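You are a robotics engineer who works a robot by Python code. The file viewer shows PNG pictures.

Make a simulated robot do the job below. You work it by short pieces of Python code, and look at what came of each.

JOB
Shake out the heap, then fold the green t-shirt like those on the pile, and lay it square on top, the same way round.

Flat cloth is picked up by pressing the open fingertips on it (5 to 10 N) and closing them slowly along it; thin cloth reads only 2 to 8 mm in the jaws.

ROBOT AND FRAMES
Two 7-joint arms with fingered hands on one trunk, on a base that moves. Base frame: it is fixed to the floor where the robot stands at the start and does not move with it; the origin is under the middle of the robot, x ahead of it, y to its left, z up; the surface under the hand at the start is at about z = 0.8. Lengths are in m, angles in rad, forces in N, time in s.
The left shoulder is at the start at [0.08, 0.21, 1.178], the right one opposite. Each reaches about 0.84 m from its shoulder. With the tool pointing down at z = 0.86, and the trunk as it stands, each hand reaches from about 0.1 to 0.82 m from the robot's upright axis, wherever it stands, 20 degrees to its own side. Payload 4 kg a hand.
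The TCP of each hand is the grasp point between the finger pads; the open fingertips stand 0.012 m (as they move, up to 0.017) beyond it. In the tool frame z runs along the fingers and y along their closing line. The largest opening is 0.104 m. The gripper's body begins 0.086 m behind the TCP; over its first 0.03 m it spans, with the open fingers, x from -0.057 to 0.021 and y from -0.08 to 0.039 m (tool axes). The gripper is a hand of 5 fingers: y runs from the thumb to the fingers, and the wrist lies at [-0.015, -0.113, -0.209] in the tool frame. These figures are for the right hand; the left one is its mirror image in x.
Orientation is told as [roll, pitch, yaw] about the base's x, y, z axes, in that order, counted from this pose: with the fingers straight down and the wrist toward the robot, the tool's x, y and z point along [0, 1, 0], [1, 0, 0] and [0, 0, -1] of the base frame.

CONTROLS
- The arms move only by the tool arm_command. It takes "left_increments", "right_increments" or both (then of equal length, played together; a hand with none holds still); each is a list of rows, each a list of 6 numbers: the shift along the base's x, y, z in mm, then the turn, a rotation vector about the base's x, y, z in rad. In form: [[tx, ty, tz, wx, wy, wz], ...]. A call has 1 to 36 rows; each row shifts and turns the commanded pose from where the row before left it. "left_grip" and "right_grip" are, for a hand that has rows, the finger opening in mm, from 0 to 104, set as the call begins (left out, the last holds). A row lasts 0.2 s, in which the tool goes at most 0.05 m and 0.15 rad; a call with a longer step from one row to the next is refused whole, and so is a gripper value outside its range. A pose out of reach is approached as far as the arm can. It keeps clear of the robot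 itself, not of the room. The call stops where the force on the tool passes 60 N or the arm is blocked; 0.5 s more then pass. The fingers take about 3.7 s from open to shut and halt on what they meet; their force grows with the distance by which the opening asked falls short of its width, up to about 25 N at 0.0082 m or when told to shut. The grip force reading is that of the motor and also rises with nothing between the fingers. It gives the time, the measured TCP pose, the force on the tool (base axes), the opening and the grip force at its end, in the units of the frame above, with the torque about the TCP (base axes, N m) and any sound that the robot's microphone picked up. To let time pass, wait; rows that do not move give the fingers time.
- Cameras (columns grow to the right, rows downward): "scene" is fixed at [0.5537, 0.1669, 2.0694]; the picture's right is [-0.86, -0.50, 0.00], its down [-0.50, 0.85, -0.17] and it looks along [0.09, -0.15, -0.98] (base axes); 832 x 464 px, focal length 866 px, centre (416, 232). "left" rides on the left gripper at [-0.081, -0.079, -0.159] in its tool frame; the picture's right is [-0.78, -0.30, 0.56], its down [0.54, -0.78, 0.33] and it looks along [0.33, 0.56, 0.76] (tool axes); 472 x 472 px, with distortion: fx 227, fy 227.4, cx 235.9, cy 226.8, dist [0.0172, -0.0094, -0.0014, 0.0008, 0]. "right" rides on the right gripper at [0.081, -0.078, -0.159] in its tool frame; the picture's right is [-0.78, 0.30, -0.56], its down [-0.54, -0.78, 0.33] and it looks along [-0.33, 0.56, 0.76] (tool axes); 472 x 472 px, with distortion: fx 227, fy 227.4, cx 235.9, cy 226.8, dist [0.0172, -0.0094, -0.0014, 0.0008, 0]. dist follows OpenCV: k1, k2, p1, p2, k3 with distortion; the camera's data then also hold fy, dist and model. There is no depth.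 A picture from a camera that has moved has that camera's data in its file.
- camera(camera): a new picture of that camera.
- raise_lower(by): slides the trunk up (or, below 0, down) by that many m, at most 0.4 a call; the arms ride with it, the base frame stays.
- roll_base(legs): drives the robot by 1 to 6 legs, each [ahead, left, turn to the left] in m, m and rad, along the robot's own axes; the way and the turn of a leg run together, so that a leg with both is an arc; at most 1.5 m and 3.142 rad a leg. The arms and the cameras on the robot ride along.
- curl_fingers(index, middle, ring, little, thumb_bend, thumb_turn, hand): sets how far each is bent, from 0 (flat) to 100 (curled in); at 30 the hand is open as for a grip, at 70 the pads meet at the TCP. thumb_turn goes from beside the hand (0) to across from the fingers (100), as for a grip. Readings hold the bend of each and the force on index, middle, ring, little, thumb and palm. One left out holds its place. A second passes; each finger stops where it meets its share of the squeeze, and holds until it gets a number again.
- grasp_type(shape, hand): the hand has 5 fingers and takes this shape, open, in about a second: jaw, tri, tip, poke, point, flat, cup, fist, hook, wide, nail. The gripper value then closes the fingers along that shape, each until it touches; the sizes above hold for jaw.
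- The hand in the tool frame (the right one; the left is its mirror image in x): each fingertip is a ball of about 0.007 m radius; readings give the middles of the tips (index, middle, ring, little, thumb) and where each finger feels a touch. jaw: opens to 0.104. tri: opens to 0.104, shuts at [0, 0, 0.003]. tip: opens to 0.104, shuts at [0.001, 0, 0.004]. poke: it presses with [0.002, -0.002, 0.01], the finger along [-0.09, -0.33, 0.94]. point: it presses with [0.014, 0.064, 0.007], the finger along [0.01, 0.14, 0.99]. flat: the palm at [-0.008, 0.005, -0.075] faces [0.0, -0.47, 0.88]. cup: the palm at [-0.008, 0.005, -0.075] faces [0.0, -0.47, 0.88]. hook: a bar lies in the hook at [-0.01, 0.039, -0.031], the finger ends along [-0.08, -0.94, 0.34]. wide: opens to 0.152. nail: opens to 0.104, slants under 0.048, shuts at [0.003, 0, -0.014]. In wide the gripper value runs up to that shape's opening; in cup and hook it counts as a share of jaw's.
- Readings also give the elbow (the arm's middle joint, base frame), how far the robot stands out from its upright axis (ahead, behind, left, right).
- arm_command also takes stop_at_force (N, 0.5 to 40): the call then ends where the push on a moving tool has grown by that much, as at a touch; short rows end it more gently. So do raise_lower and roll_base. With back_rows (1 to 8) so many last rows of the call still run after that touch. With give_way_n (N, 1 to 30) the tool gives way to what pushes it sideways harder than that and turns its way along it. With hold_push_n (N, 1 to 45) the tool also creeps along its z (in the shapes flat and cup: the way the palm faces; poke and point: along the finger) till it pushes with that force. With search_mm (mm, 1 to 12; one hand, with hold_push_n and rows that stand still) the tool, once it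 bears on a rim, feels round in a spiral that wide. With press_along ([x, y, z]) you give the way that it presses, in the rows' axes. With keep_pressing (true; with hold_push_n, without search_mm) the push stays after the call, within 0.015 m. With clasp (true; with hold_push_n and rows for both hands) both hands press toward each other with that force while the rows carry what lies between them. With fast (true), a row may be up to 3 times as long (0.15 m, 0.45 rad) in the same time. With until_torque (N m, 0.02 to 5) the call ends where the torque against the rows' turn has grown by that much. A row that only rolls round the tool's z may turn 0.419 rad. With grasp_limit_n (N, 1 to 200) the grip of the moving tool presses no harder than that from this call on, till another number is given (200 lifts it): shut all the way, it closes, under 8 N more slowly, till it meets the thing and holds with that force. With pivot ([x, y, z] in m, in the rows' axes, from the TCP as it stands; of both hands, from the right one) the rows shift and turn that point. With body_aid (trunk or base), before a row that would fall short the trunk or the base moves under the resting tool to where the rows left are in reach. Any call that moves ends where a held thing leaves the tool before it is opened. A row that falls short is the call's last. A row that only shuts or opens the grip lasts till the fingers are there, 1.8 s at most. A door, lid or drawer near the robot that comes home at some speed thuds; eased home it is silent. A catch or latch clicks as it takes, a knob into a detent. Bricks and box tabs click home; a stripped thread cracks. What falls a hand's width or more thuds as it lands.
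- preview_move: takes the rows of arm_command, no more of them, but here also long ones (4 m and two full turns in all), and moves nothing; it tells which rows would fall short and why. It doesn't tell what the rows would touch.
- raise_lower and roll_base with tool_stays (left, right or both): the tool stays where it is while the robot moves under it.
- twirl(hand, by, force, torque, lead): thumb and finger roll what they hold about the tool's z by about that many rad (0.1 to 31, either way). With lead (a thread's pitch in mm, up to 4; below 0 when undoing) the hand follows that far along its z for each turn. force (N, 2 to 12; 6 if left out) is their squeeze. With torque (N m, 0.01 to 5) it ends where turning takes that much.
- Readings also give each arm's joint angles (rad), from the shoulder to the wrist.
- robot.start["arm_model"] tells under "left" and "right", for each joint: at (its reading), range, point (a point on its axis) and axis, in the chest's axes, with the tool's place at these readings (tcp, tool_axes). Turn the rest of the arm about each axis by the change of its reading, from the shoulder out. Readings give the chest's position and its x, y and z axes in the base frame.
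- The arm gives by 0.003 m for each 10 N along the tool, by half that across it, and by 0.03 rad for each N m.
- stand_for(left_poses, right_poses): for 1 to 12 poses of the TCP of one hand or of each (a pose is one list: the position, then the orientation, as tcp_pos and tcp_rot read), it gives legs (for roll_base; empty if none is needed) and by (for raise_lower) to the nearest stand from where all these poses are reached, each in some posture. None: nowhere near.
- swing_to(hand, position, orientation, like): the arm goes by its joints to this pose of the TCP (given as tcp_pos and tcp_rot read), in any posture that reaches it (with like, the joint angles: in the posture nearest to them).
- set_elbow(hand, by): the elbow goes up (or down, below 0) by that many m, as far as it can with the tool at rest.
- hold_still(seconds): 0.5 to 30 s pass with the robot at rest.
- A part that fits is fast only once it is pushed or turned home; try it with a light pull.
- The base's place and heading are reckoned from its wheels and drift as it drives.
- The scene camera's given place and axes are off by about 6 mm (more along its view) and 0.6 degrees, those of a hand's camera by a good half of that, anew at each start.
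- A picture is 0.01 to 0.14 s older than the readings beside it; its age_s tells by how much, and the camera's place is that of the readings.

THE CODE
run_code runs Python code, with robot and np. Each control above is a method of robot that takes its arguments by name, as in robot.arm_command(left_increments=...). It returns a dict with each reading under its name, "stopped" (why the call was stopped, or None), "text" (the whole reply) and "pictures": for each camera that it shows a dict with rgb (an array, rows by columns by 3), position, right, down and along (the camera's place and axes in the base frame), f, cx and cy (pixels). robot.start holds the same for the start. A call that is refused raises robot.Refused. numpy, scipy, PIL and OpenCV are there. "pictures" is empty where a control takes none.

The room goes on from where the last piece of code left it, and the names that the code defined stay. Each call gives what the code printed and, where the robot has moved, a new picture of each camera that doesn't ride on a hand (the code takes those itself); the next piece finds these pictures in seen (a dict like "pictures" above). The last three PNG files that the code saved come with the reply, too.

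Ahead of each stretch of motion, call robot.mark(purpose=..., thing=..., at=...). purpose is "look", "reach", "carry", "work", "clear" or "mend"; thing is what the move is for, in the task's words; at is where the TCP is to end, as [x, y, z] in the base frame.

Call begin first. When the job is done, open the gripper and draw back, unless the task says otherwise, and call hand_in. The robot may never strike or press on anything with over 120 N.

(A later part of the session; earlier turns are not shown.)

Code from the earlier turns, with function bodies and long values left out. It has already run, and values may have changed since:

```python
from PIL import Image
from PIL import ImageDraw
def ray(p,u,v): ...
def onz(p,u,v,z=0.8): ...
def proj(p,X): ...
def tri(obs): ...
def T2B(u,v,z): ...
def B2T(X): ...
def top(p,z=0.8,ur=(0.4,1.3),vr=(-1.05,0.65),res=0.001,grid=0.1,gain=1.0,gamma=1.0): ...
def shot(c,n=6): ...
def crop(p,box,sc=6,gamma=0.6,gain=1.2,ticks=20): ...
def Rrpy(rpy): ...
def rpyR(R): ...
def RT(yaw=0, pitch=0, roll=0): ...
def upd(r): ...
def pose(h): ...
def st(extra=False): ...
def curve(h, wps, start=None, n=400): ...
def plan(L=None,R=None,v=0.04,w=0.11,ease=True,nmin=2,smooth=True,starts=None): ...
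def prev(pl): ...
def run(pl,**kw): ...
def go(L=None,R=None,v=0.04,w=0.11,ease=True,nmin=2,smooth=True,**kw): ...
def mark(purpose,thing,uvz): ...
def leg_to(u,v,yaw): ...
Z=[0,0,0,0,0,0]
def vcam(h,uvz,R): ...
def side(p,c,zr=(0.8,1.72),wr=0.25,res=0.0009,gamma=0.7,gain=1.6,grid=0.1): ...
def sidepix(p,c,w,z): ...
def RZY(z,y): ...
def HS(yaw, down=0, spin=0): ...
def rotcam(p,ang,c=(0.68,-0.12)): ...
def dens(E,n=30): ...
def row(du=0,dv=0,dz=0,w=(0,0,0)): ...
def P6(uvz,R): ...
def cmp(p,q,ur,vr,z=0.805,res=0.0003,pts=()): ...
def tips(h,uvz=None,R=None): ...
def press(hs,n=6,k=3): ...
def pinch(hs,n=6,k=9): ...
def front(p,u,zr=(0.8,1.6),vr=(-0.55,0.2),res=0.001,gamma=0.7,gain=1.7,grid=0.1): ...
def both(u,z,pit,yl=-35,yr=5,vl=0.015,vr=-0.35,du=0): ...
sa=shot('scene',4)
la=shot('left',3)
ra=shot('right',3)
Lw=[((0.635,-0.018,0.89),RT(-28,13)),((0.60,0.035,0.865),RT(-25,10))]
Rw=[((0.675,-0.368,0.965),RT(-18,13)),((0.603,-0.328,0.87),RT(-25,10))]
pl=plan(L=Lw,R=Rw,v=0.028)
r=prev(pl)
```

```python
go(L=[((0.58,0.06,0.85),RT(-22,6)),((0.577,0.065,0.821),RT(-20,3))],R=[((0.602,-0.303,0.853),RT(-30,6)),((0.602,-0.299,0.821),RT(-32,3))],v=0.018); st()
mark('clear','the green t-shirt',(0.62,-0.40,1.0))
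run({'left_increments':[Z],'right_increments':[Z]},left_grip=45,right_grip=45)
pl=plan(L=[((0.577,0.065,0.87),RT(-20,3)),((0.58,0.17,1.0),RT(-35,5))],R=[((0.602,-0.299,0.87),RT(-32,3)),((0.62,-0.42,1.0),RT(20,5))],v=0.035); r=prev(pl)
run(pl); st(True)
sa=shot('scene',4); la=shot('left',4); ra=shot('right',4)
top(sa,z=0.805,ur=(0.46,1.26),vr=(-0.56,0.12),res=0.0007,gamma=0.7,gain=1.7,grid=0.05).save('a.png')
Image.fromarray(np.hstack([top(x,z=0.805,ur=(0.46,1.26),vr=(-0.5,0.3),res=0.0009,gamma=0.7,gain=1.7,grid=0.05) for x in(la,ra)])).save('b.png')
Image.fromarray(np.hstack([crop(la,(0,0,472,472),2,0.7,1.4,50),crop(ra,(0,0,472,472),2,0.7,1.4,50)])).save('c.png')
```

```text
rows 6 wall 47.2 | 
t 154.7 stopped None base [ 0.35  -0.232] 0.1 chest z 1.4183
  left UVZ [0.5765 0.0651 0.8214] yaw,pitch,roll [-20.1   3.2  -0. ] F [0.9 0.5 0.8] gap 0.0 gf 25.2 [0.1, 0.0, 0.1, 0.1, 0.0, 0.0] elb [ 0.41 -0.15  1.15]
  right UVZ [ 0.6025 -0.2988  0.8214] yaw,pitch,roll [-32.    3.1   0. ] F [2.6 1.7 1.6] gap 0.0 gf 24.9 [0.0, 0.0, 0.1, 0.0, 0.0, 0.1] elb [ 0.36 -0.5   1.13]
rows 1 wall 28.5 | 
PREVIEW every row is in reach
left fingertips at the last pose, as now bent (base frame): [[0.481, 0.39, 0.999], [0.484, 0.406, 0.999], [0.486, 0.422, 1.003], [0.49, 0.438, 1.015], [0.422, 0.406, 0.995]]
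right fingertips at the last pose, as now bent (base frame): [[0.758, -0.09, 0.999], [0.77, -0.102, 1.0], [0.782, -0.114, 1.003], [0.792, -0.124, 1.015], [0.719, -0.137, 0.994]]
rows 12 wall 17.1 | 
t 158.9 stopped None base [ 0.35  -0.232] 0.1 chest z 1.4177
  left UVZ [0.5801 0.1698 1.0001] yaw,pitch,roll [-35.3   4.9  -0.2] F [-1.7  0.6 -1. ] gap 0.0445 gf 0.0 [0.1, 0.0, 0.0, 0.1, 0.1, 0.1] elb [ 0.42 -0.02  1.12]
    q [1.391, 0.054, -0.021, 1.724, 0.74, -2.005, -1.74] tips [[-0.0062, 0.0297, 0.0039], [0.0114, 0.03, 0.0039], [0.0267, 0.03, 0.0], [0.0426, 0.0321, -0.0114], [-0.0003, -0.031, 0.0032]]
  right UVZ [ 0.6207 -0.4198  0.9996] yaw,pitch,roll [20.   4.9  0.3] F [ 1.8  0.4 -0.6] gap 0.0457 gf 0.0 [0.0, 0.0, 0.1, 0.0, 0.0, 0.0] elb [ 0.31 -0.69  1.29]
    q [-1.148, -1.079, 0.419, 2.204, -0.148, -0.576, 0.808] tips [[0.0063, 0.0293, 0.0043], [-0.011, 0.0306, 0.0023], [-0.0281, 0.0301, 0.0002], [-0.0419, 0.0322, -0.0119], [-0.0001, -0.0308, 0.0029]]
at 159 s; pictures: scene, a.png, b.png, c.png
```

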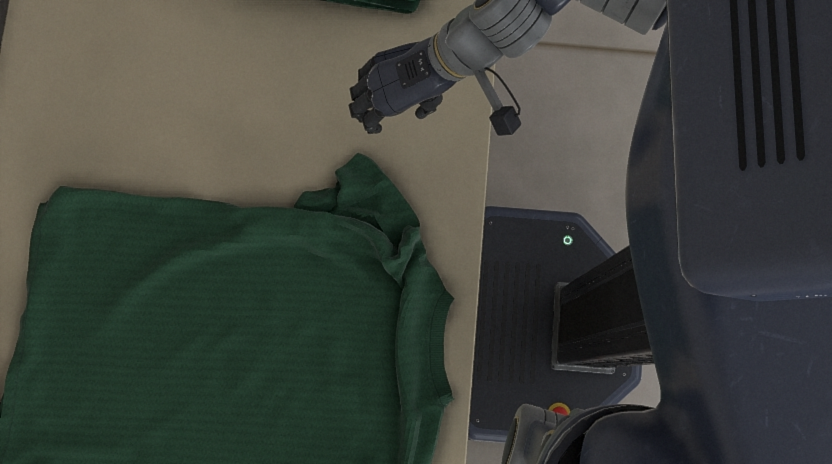

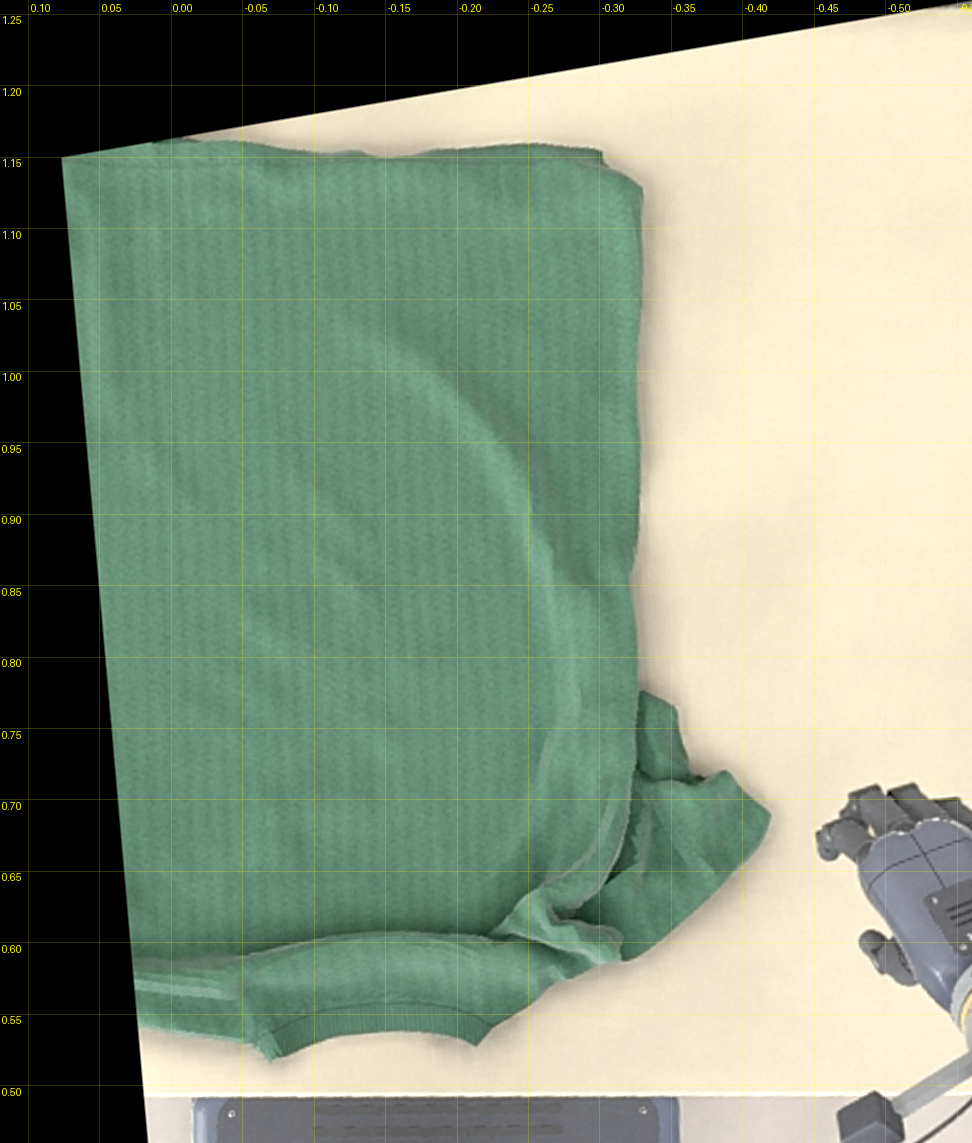

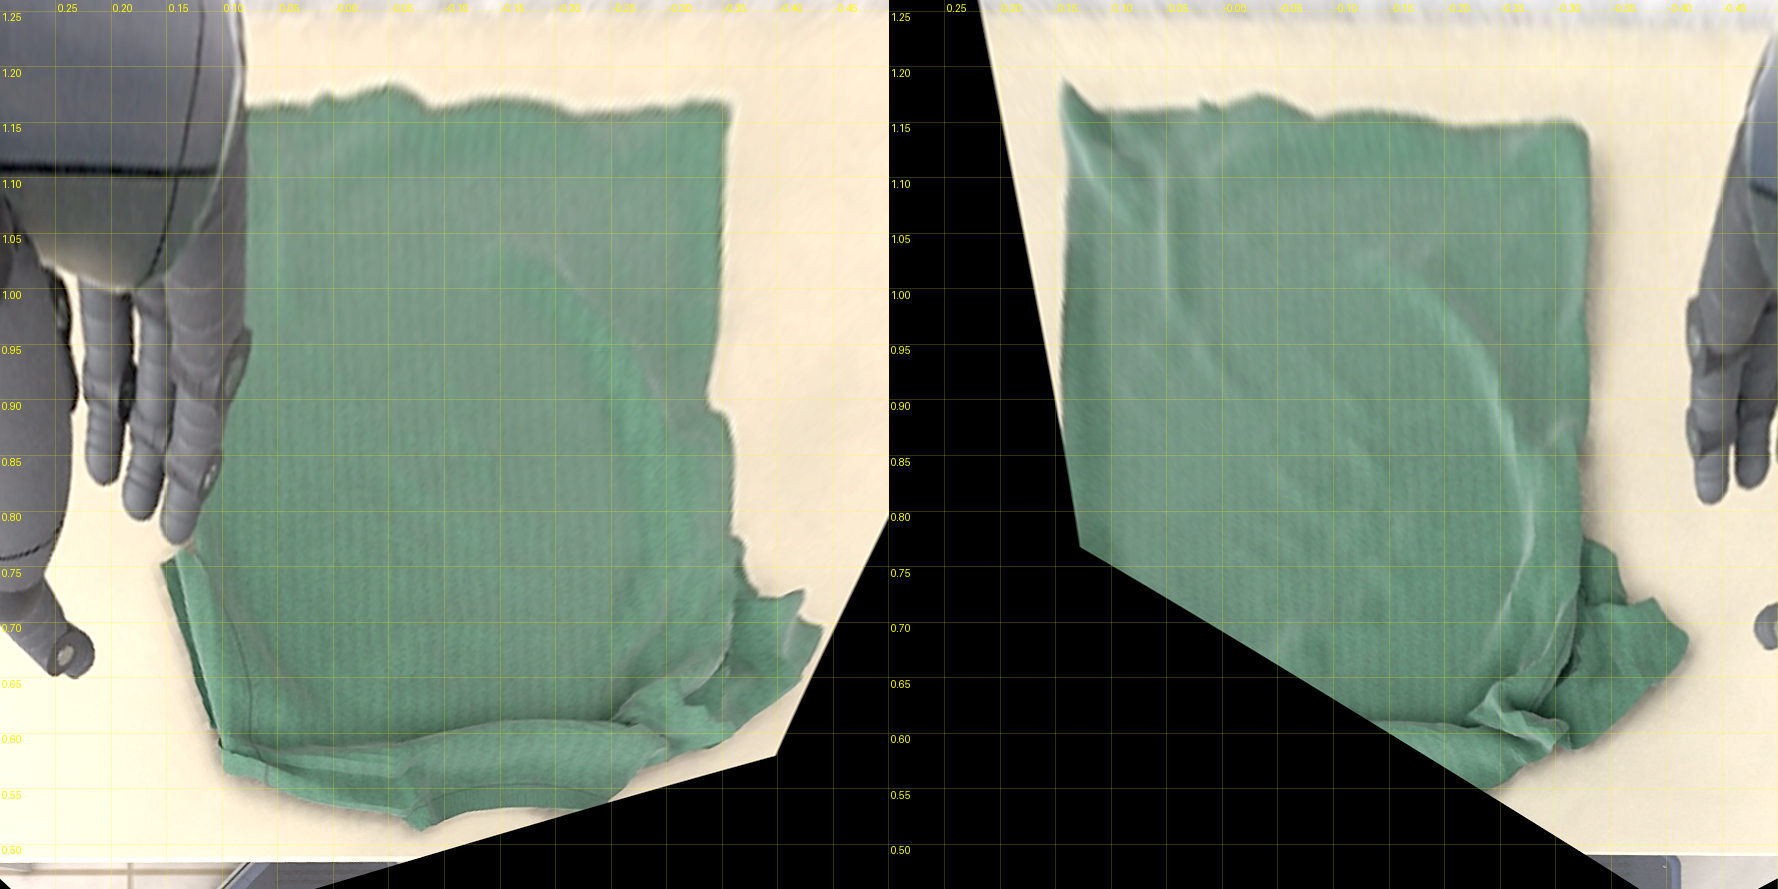

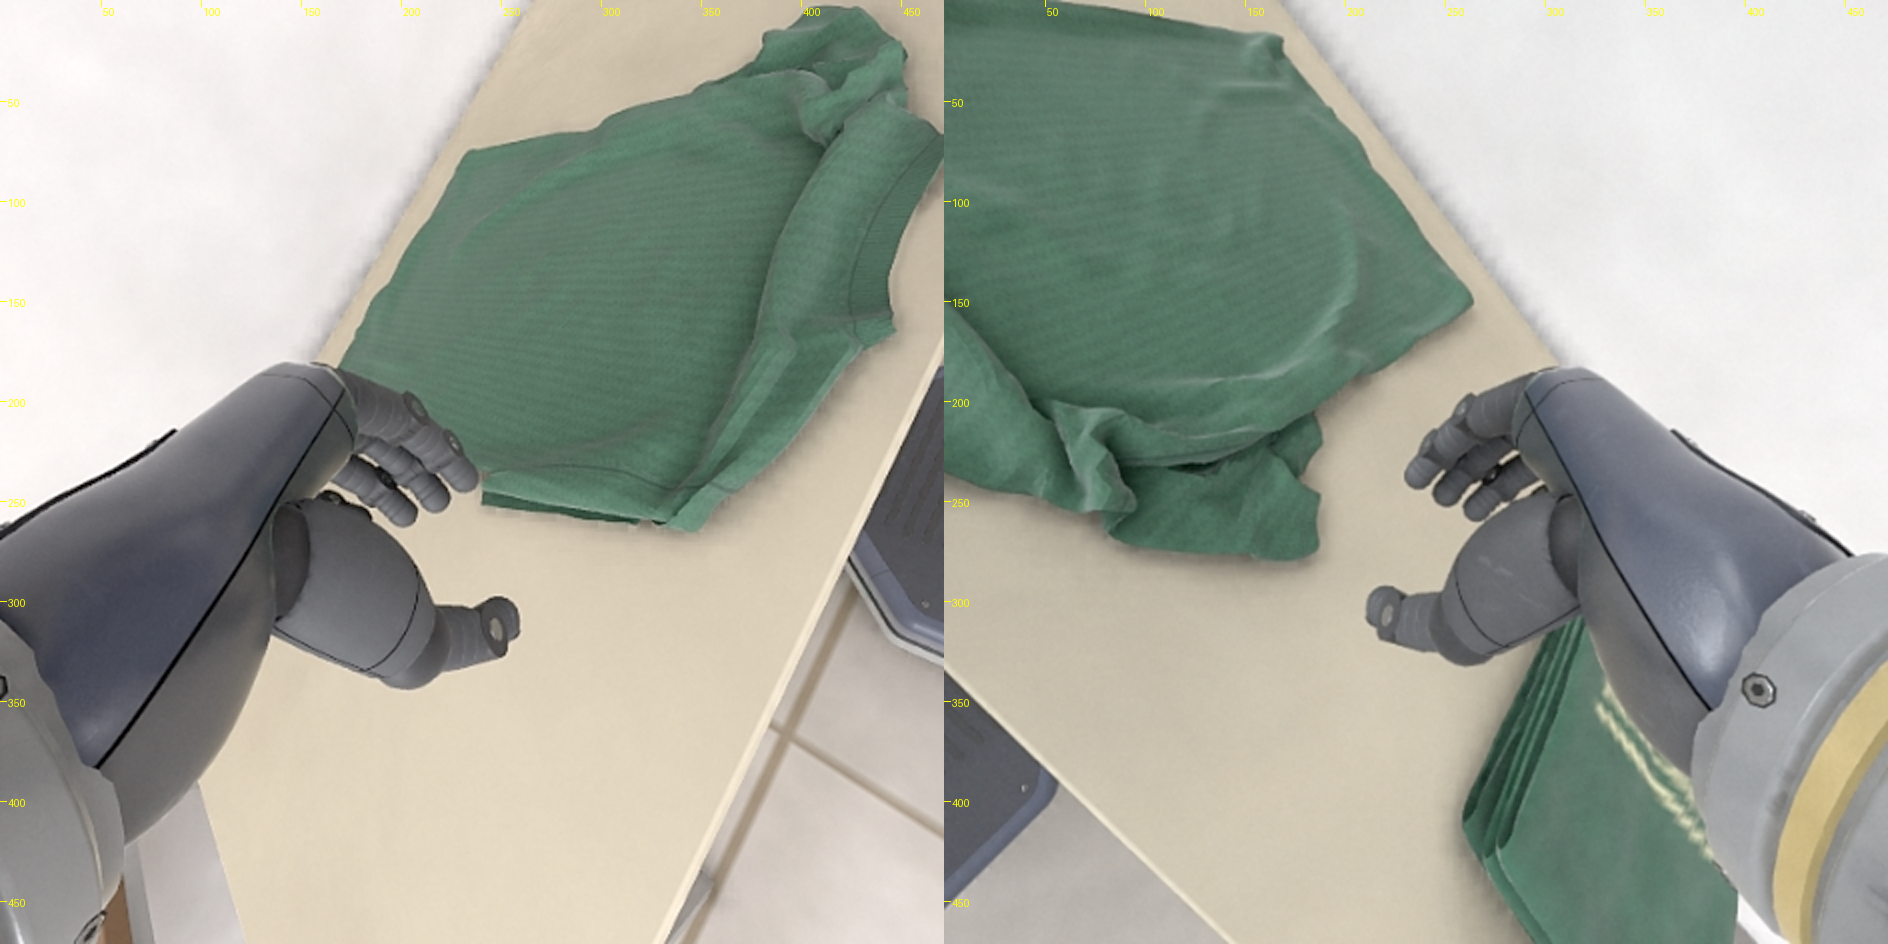

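```python
l10=shot('left',12); r10=shot('right',6); s10=shot('scene',6)
print(np.round(B2T(l10['position']),3))
crop(l10,(225,215,375,280),9,0.8,1.9,10).save('a.png')
top(l10,z=0.805,ur=(0.52,0.82),vr=(0.02,0.2),res=0.0003,gamma=0.8,gain=1.9,grid=0.02).save('b.png')
cmp(r10,s10,(0.54,0.82),(-0.45,-0.22),res=0.00035).save('c.png')
```

```text
[0.459 0.156 1.151]
at 159 s; pictures: a.png, b.png, c.png
```

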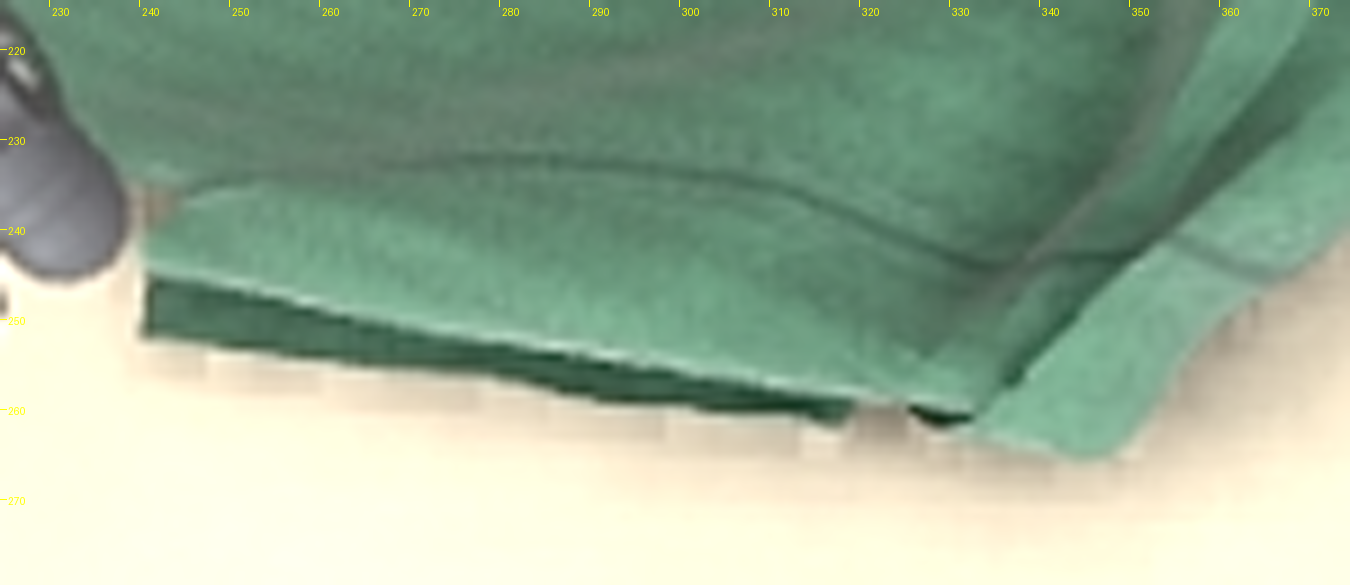

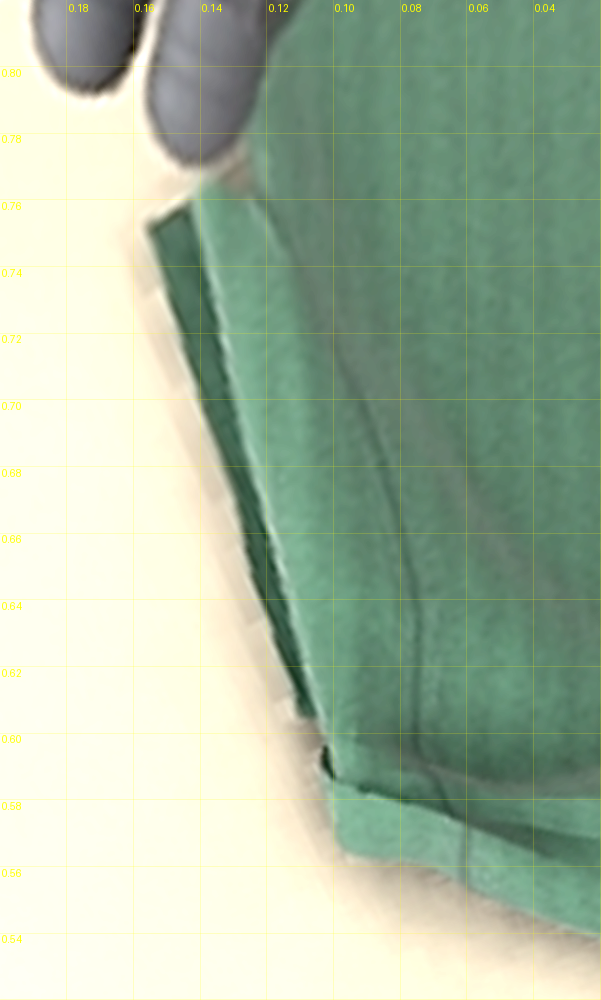

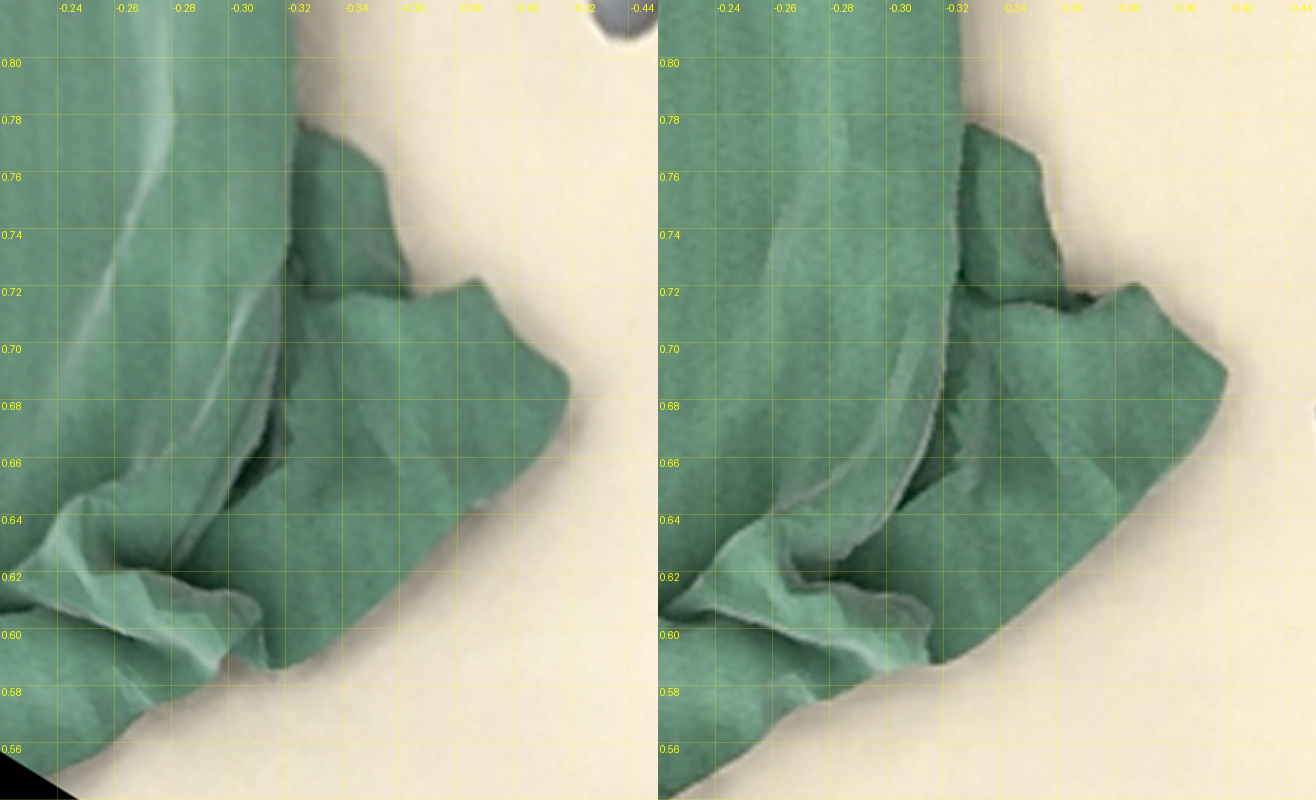

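```python
def tcp_for(tip_uvz,R,tip): return np.array(tip_uvz)-B2T(R@np.array(tip))
RL=RT(-72,-8); TL=tcp_for((0.715,0.1385,0.810),RL,(0.002,0.047,0.004)); print(TL)
RR=RT(27,0); TR=np.array([0.708,-0.366,0.815])
pl=plan(L=[((TL[0],TL[1],1.0),RL)],R=[((TR[0],TR[1],1.0),RR)],v=0.035); r=prev(pl)
mark('reach','the sleeves of the green t-shirt',tuple(TL))
run(pl,left_grip=80,right_grip=68)
upd(robot.raise_lower(by=-0.16)); st(True)
l11,r11=shot('left',8),shot('right',4)
cmp(l11,l10,(0.6,0.8),(0.07,0.25),pts=tips('left')[:,:2]).save('a.png')
cmp(r11,r10,(0.58,0.82),(-0.47,-0.27),res=0.00035,pts=tips('right')[:,:2]).save('b.png')
im=crop(l11,(170,170,330,330),6,0.8,1.9,10); d=ImageDraw.Draw(im)
for t_ in tips('left'):
    for zz,col in((t_[2],'cyan'),(0.803,'red')):
        q=proj(l11,T2B(t_[0],t_[1],zz)); x,y=(q[0]-170+.5)*6,(q[1]-170+.5)*6; d.ellipse([x-4,y-4,x+4,y+4],outline=col)
im.save('c.png')
```

```text
[0.69888746 0.18161716 0.82050221]
PREVIEW every row is in reach
left fingertips at the last pose, as now bent (base frame): [[0.571, 0.437, 0.992], [0.583, 0.449, 0.992], [0.595, 0.459, 0.996], [0.609, 0.467, 1.008], [0.533, 0.485, 1.002]]
right fingertips at the last pose, as now bent (base frame): [[0.81, -0.003, 0.996], [0.824, -0.013, 0.997], [0.837, -0.023, 1.001], [0.85, -0.03, 1.013], [0.778, -0.054, 0.997]]
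rows 8 wall 4.8 | 
t 164.1 stopped None base [ 0.35  -0.232] 0.1 chest z 1.2572
  left UVZ [0.6992 0.182  0.8409] yaw,pitch,roll [-72.   -7.9   0. ] F [-0.7  0.8 -0.2] gap 0.0824 gf 0.0 [0.0, 0.0, 0.0, 0.0, 0.0, 0.0] elb [0.47 0.08 0.98]
    q [1.079, 0.429, -0.347, 1.398, 0.651, -1.97, -1.824] tips [[-0.0064, 0.0476, 0.0048], [0.011, 0.0459, 0.0029], [0.0262, 0.0468, -0.0004], [0.0414, 0.0459, -0.0143], [0.0, -0.0487, 0.0032]]
  right UVZ [ 0.7083 -0.367   0.841 ] yaw,pitch,roll [26.8  0.2 -0.2] F [ 1.1 -1.1 -0.8] gap 0.068 gf 0.1 [0.1, 0.1, 0.0, 0.1, 0.1, 0.1] elb [ 0.41 -0.66  1.05]
    q [-1.588, -0.764, 0.899, 2.046, 0.305, -0.915, 0.449] tips [[0.0056, 0.0418, 0.0045], [-0.0106, 0.0412, 0.0039], [-0.0276, 0.0418, -0.0003], [-0.0414, 0.0427, -0.0125], [0.0003, -0.0424, 0.0026]]
at 164 s; pictures: scene, a.png, b.png, c.png
```

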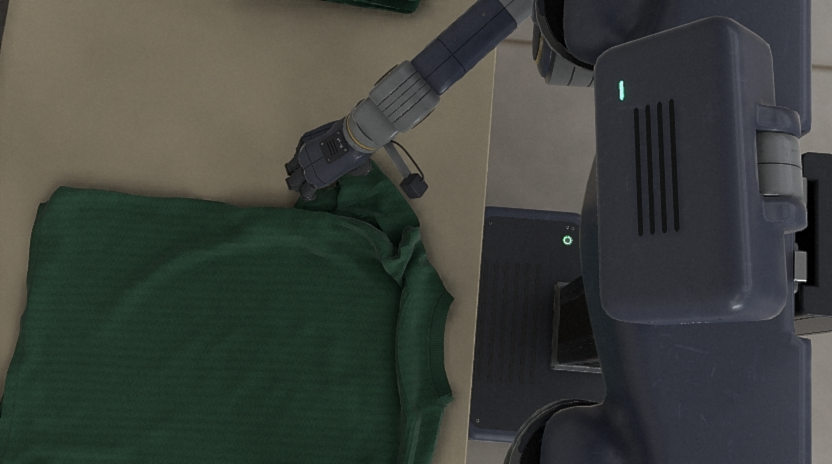

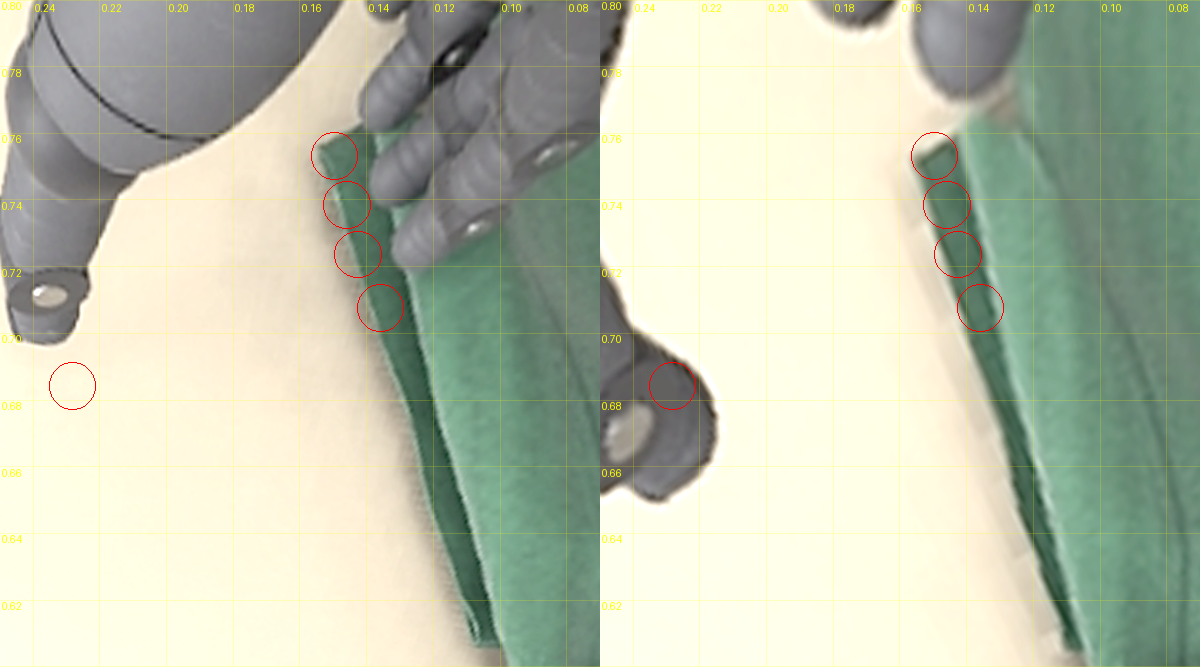

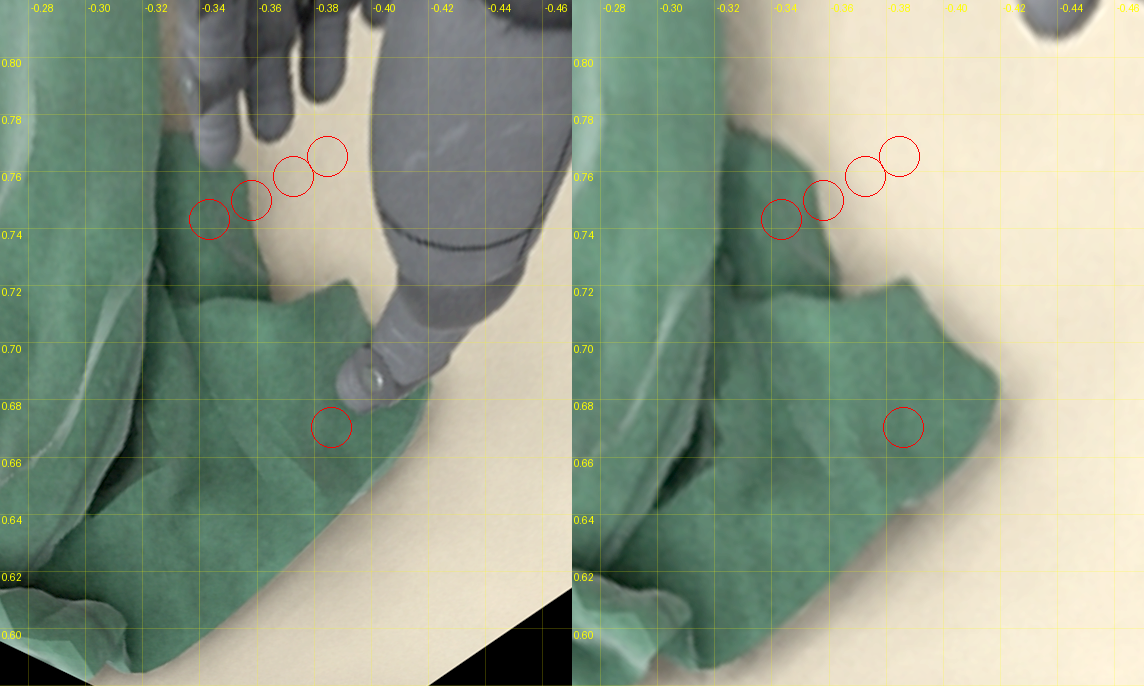

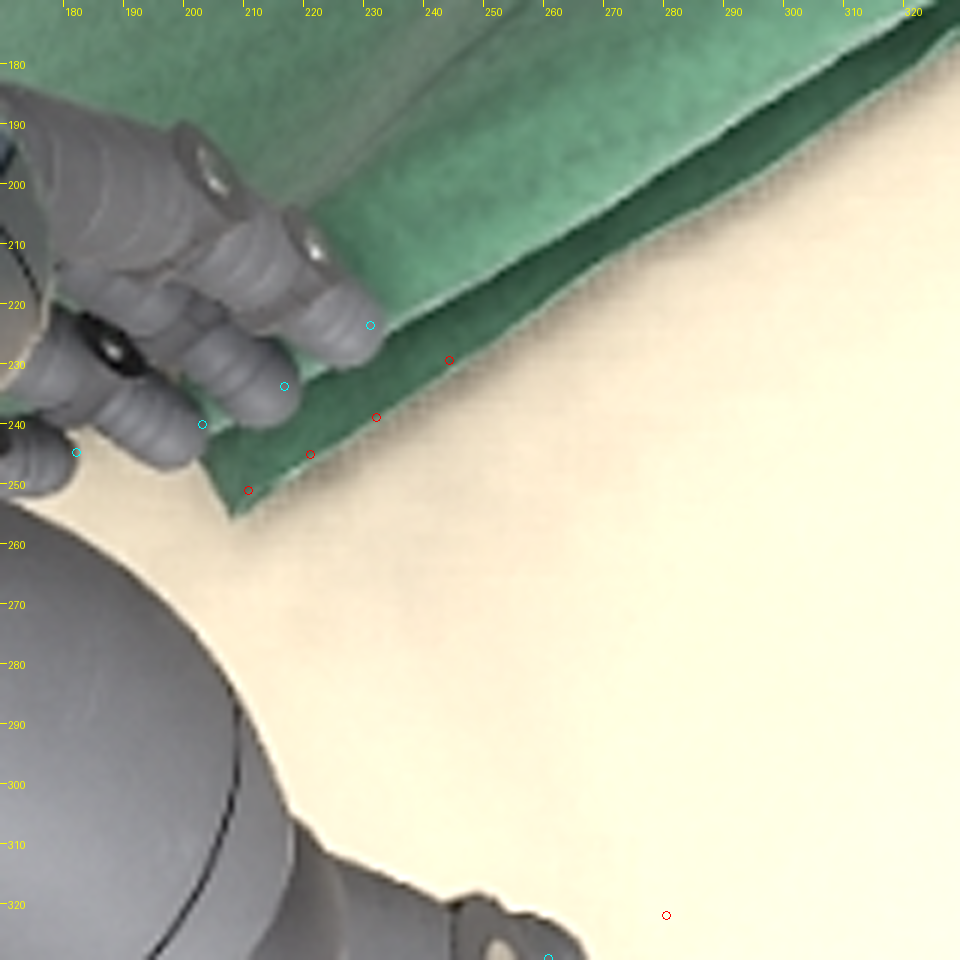

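```python
go(L=[((0.700,0.1785,0.8205),RL)],R=[((0.709,-0.364,0.8138),RR)],v=0.009,ease=False); 
press(['left','right'],6,2); st()
mark('work','the sleeves of the green t-shirt (smooth them out)',(0.70,0.255,0.82))
n=8; wts=np.array([.5,1,1.2,1.3,1.3,1.2,1,.5])/8
run({'left_increments':[row(0.005*w,0.078*w) for w in wts],'right_increments':[row(-0.02*w,-0.068*w) for w in wts]},hold_push_n=6,right_grip=84); st(True)
l,r_=shot('left',1),shot('right',1); sa=shot('scene',2)
top(sa,z=0.805,ur=(0.46,1.26),vr=(-0.56,0.12),res=0.0007,gamma=0.7,gain=1.7,grid=0.05).save('a.png')
Image.fromarray(np.hstack([crop(l,(0,0,472,472),2,0.7,1.4,50),crop(r_,(0,0,472,472),2,0.7,1.4,50)])).save('c.png')
```

```text
rows 4 wall 11.8 | 
rows 2 wall 14.4 | 
t 166.2 stopped None base [ 0.35  -0.232] 0.1 chest z 1.2572
  left UVZ [0.699  0.1788 0.8189] yaw,pitch,roll [-72.   -7.7   0. ] F [0.8 1.2 4. ] gap 0.0817 gf 0.0 [0.0, 0.0, 0.0, 0.0, 0.0, 0.0] elb [0.47 0.07 0.97]
  right UVZ [ 0.7092 -0.3628  0.8136] yaw,pitch,roll [26.9  0.2  0.1] F [ 1.9 -1.   6.2] gap 0.0697 gf 0.0 [0.0, 0.1, 0.0, 0.1, 0.0, 0.1] elb [ 0.41 -0.65  1.04]
rows 8 wall 38.9 | 
t 168.3 stopped None base [ 0.35  -0.232] 0.1 chest z 1.2571
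  left UVZ [0.704  0.2563 0.8192] yaw,pitch,roll [-72.   -7.6  -0.1] F [-1.3 -0.4  1. ] gap 0.0823 gf 0.1 [0.0, 0.1, 0.0, 0.0, 0.0, 0.0] elb [0.49 0.12 1.  ]
    q [1.112, 0.616, -0.321, 1.051, 0.646, -1.881, -2.004] tips [[-0.0052, 0.0472, 0.0036], [0.0107, 0.0488, 0.0041], [0.0262, 0.0468, -0.0004], [0.0414, 0.0459, -0.0143], [0.0, -0.0487, 0.0032]]
  right UVZ [ 0.6897 -0.4305  0.8131] yaw,pitch,roll [26.9 -0.   0.1] F [3.9 3.5 2.8] gap 0.0725 gf 0.8 [0.0, 0.0, 0.0, 0.0, 0.0, 0.1] elb [ 0.38 -0.69  1.1 ]
    q [-1.442, -0.963, 0.785, 1.986, 0.429, -0.644, 0.367] tips [[0.0057, 0.0465, 0.0037], [-0.0106, 0.0446, 0.004], [-0.0282, 0.0391, -0.0003], [-0.0418, 0.0412, -0.0121], [0.0013, -0.0414, 0.0028]]
at 169 s; pictures: scene, a.png, c.png
```

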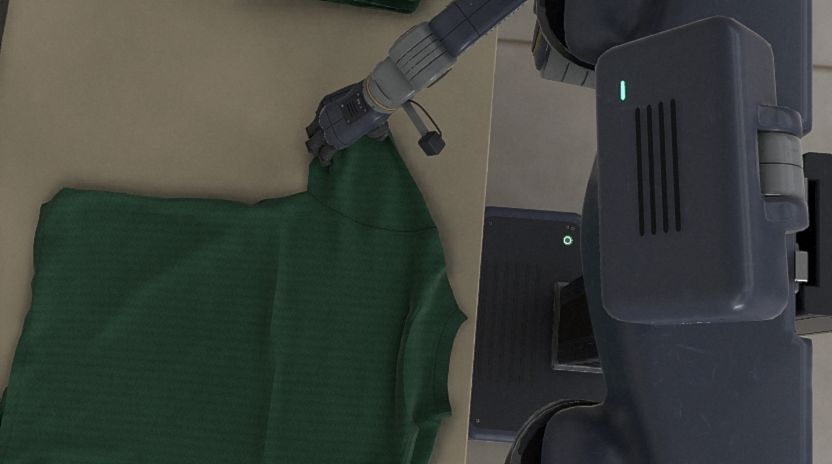

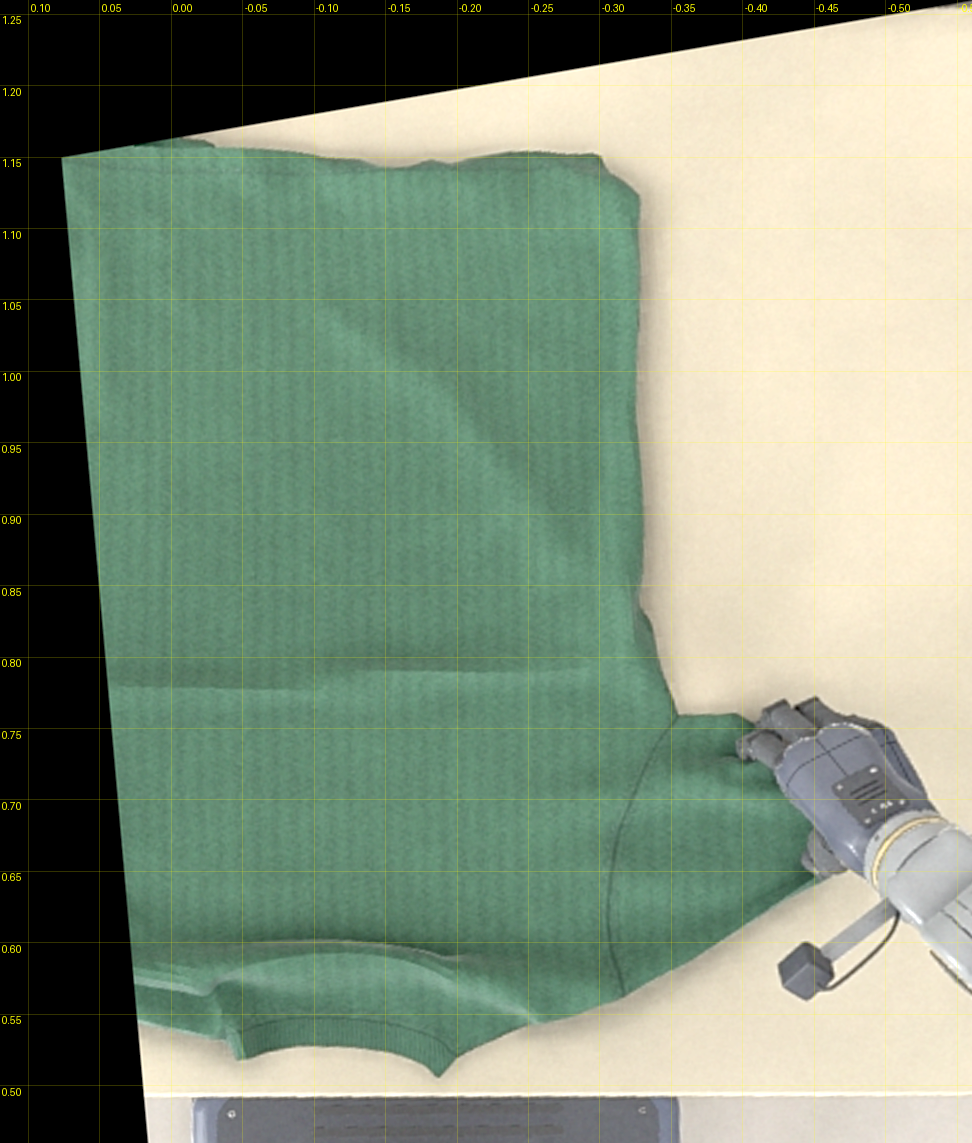

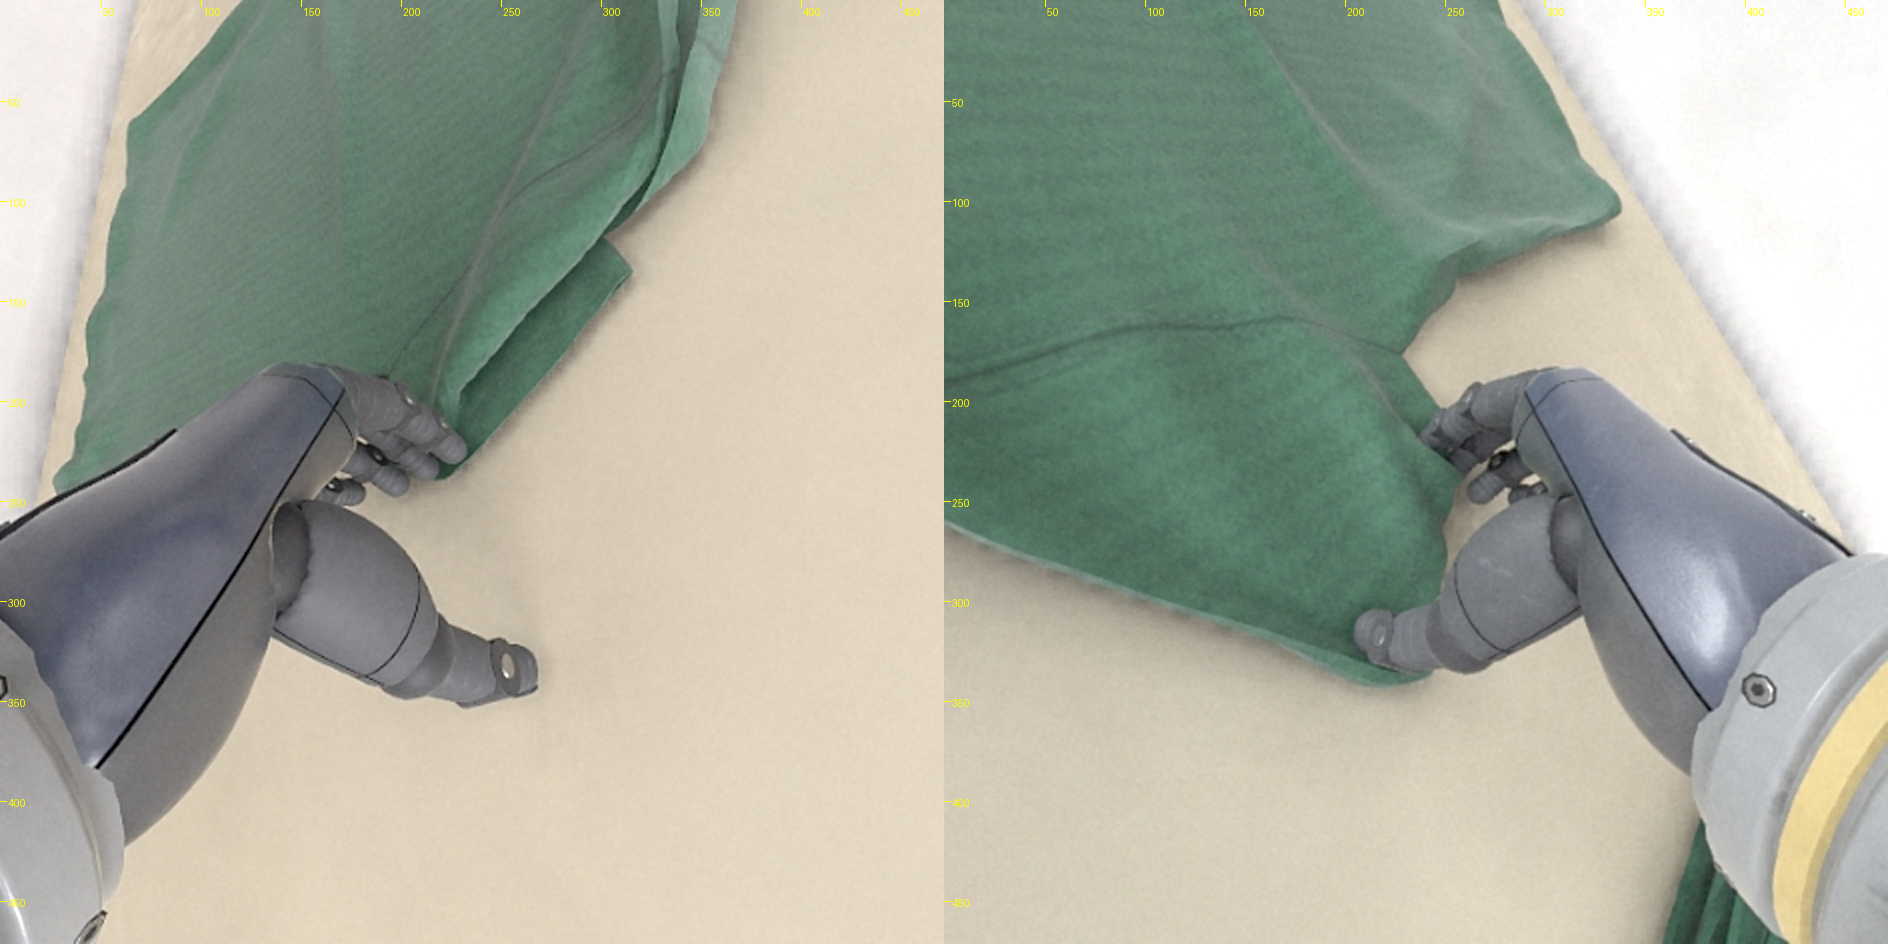

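```python
l12=shot('left',6); r12=shot('right',6)
ims=[]
for h,p in(('left',l12),('right',r12)):
    im=crop(p,(170,190,310,360),5,0.8,1.9,10); d=ImageDraw.Draw(im)
    for t_ in tips(h):
        X=T2B(*t_); q=proj(p,X); rr=5*227*0.007/np.linalg.norm(X-p['position']); x,y=(q[0]-170+.5)*5,(q[1]-190+.5)*5; d.ellipse([x-rr,y-rr,x+rr,y+rr],outline='red')
    ims.append(np.array(im))
Image.fromarray(np.hstack(ims)).save('a.png')
top(l12,z=0.805,ur=(0.48,0.85),vr=(-0.15,0.28),res=0.0004,gamma=0.8,gain=1.9,grid=0.05).save('b.png')
```

```text
at 169 s; pictures: a.png, b.png
```

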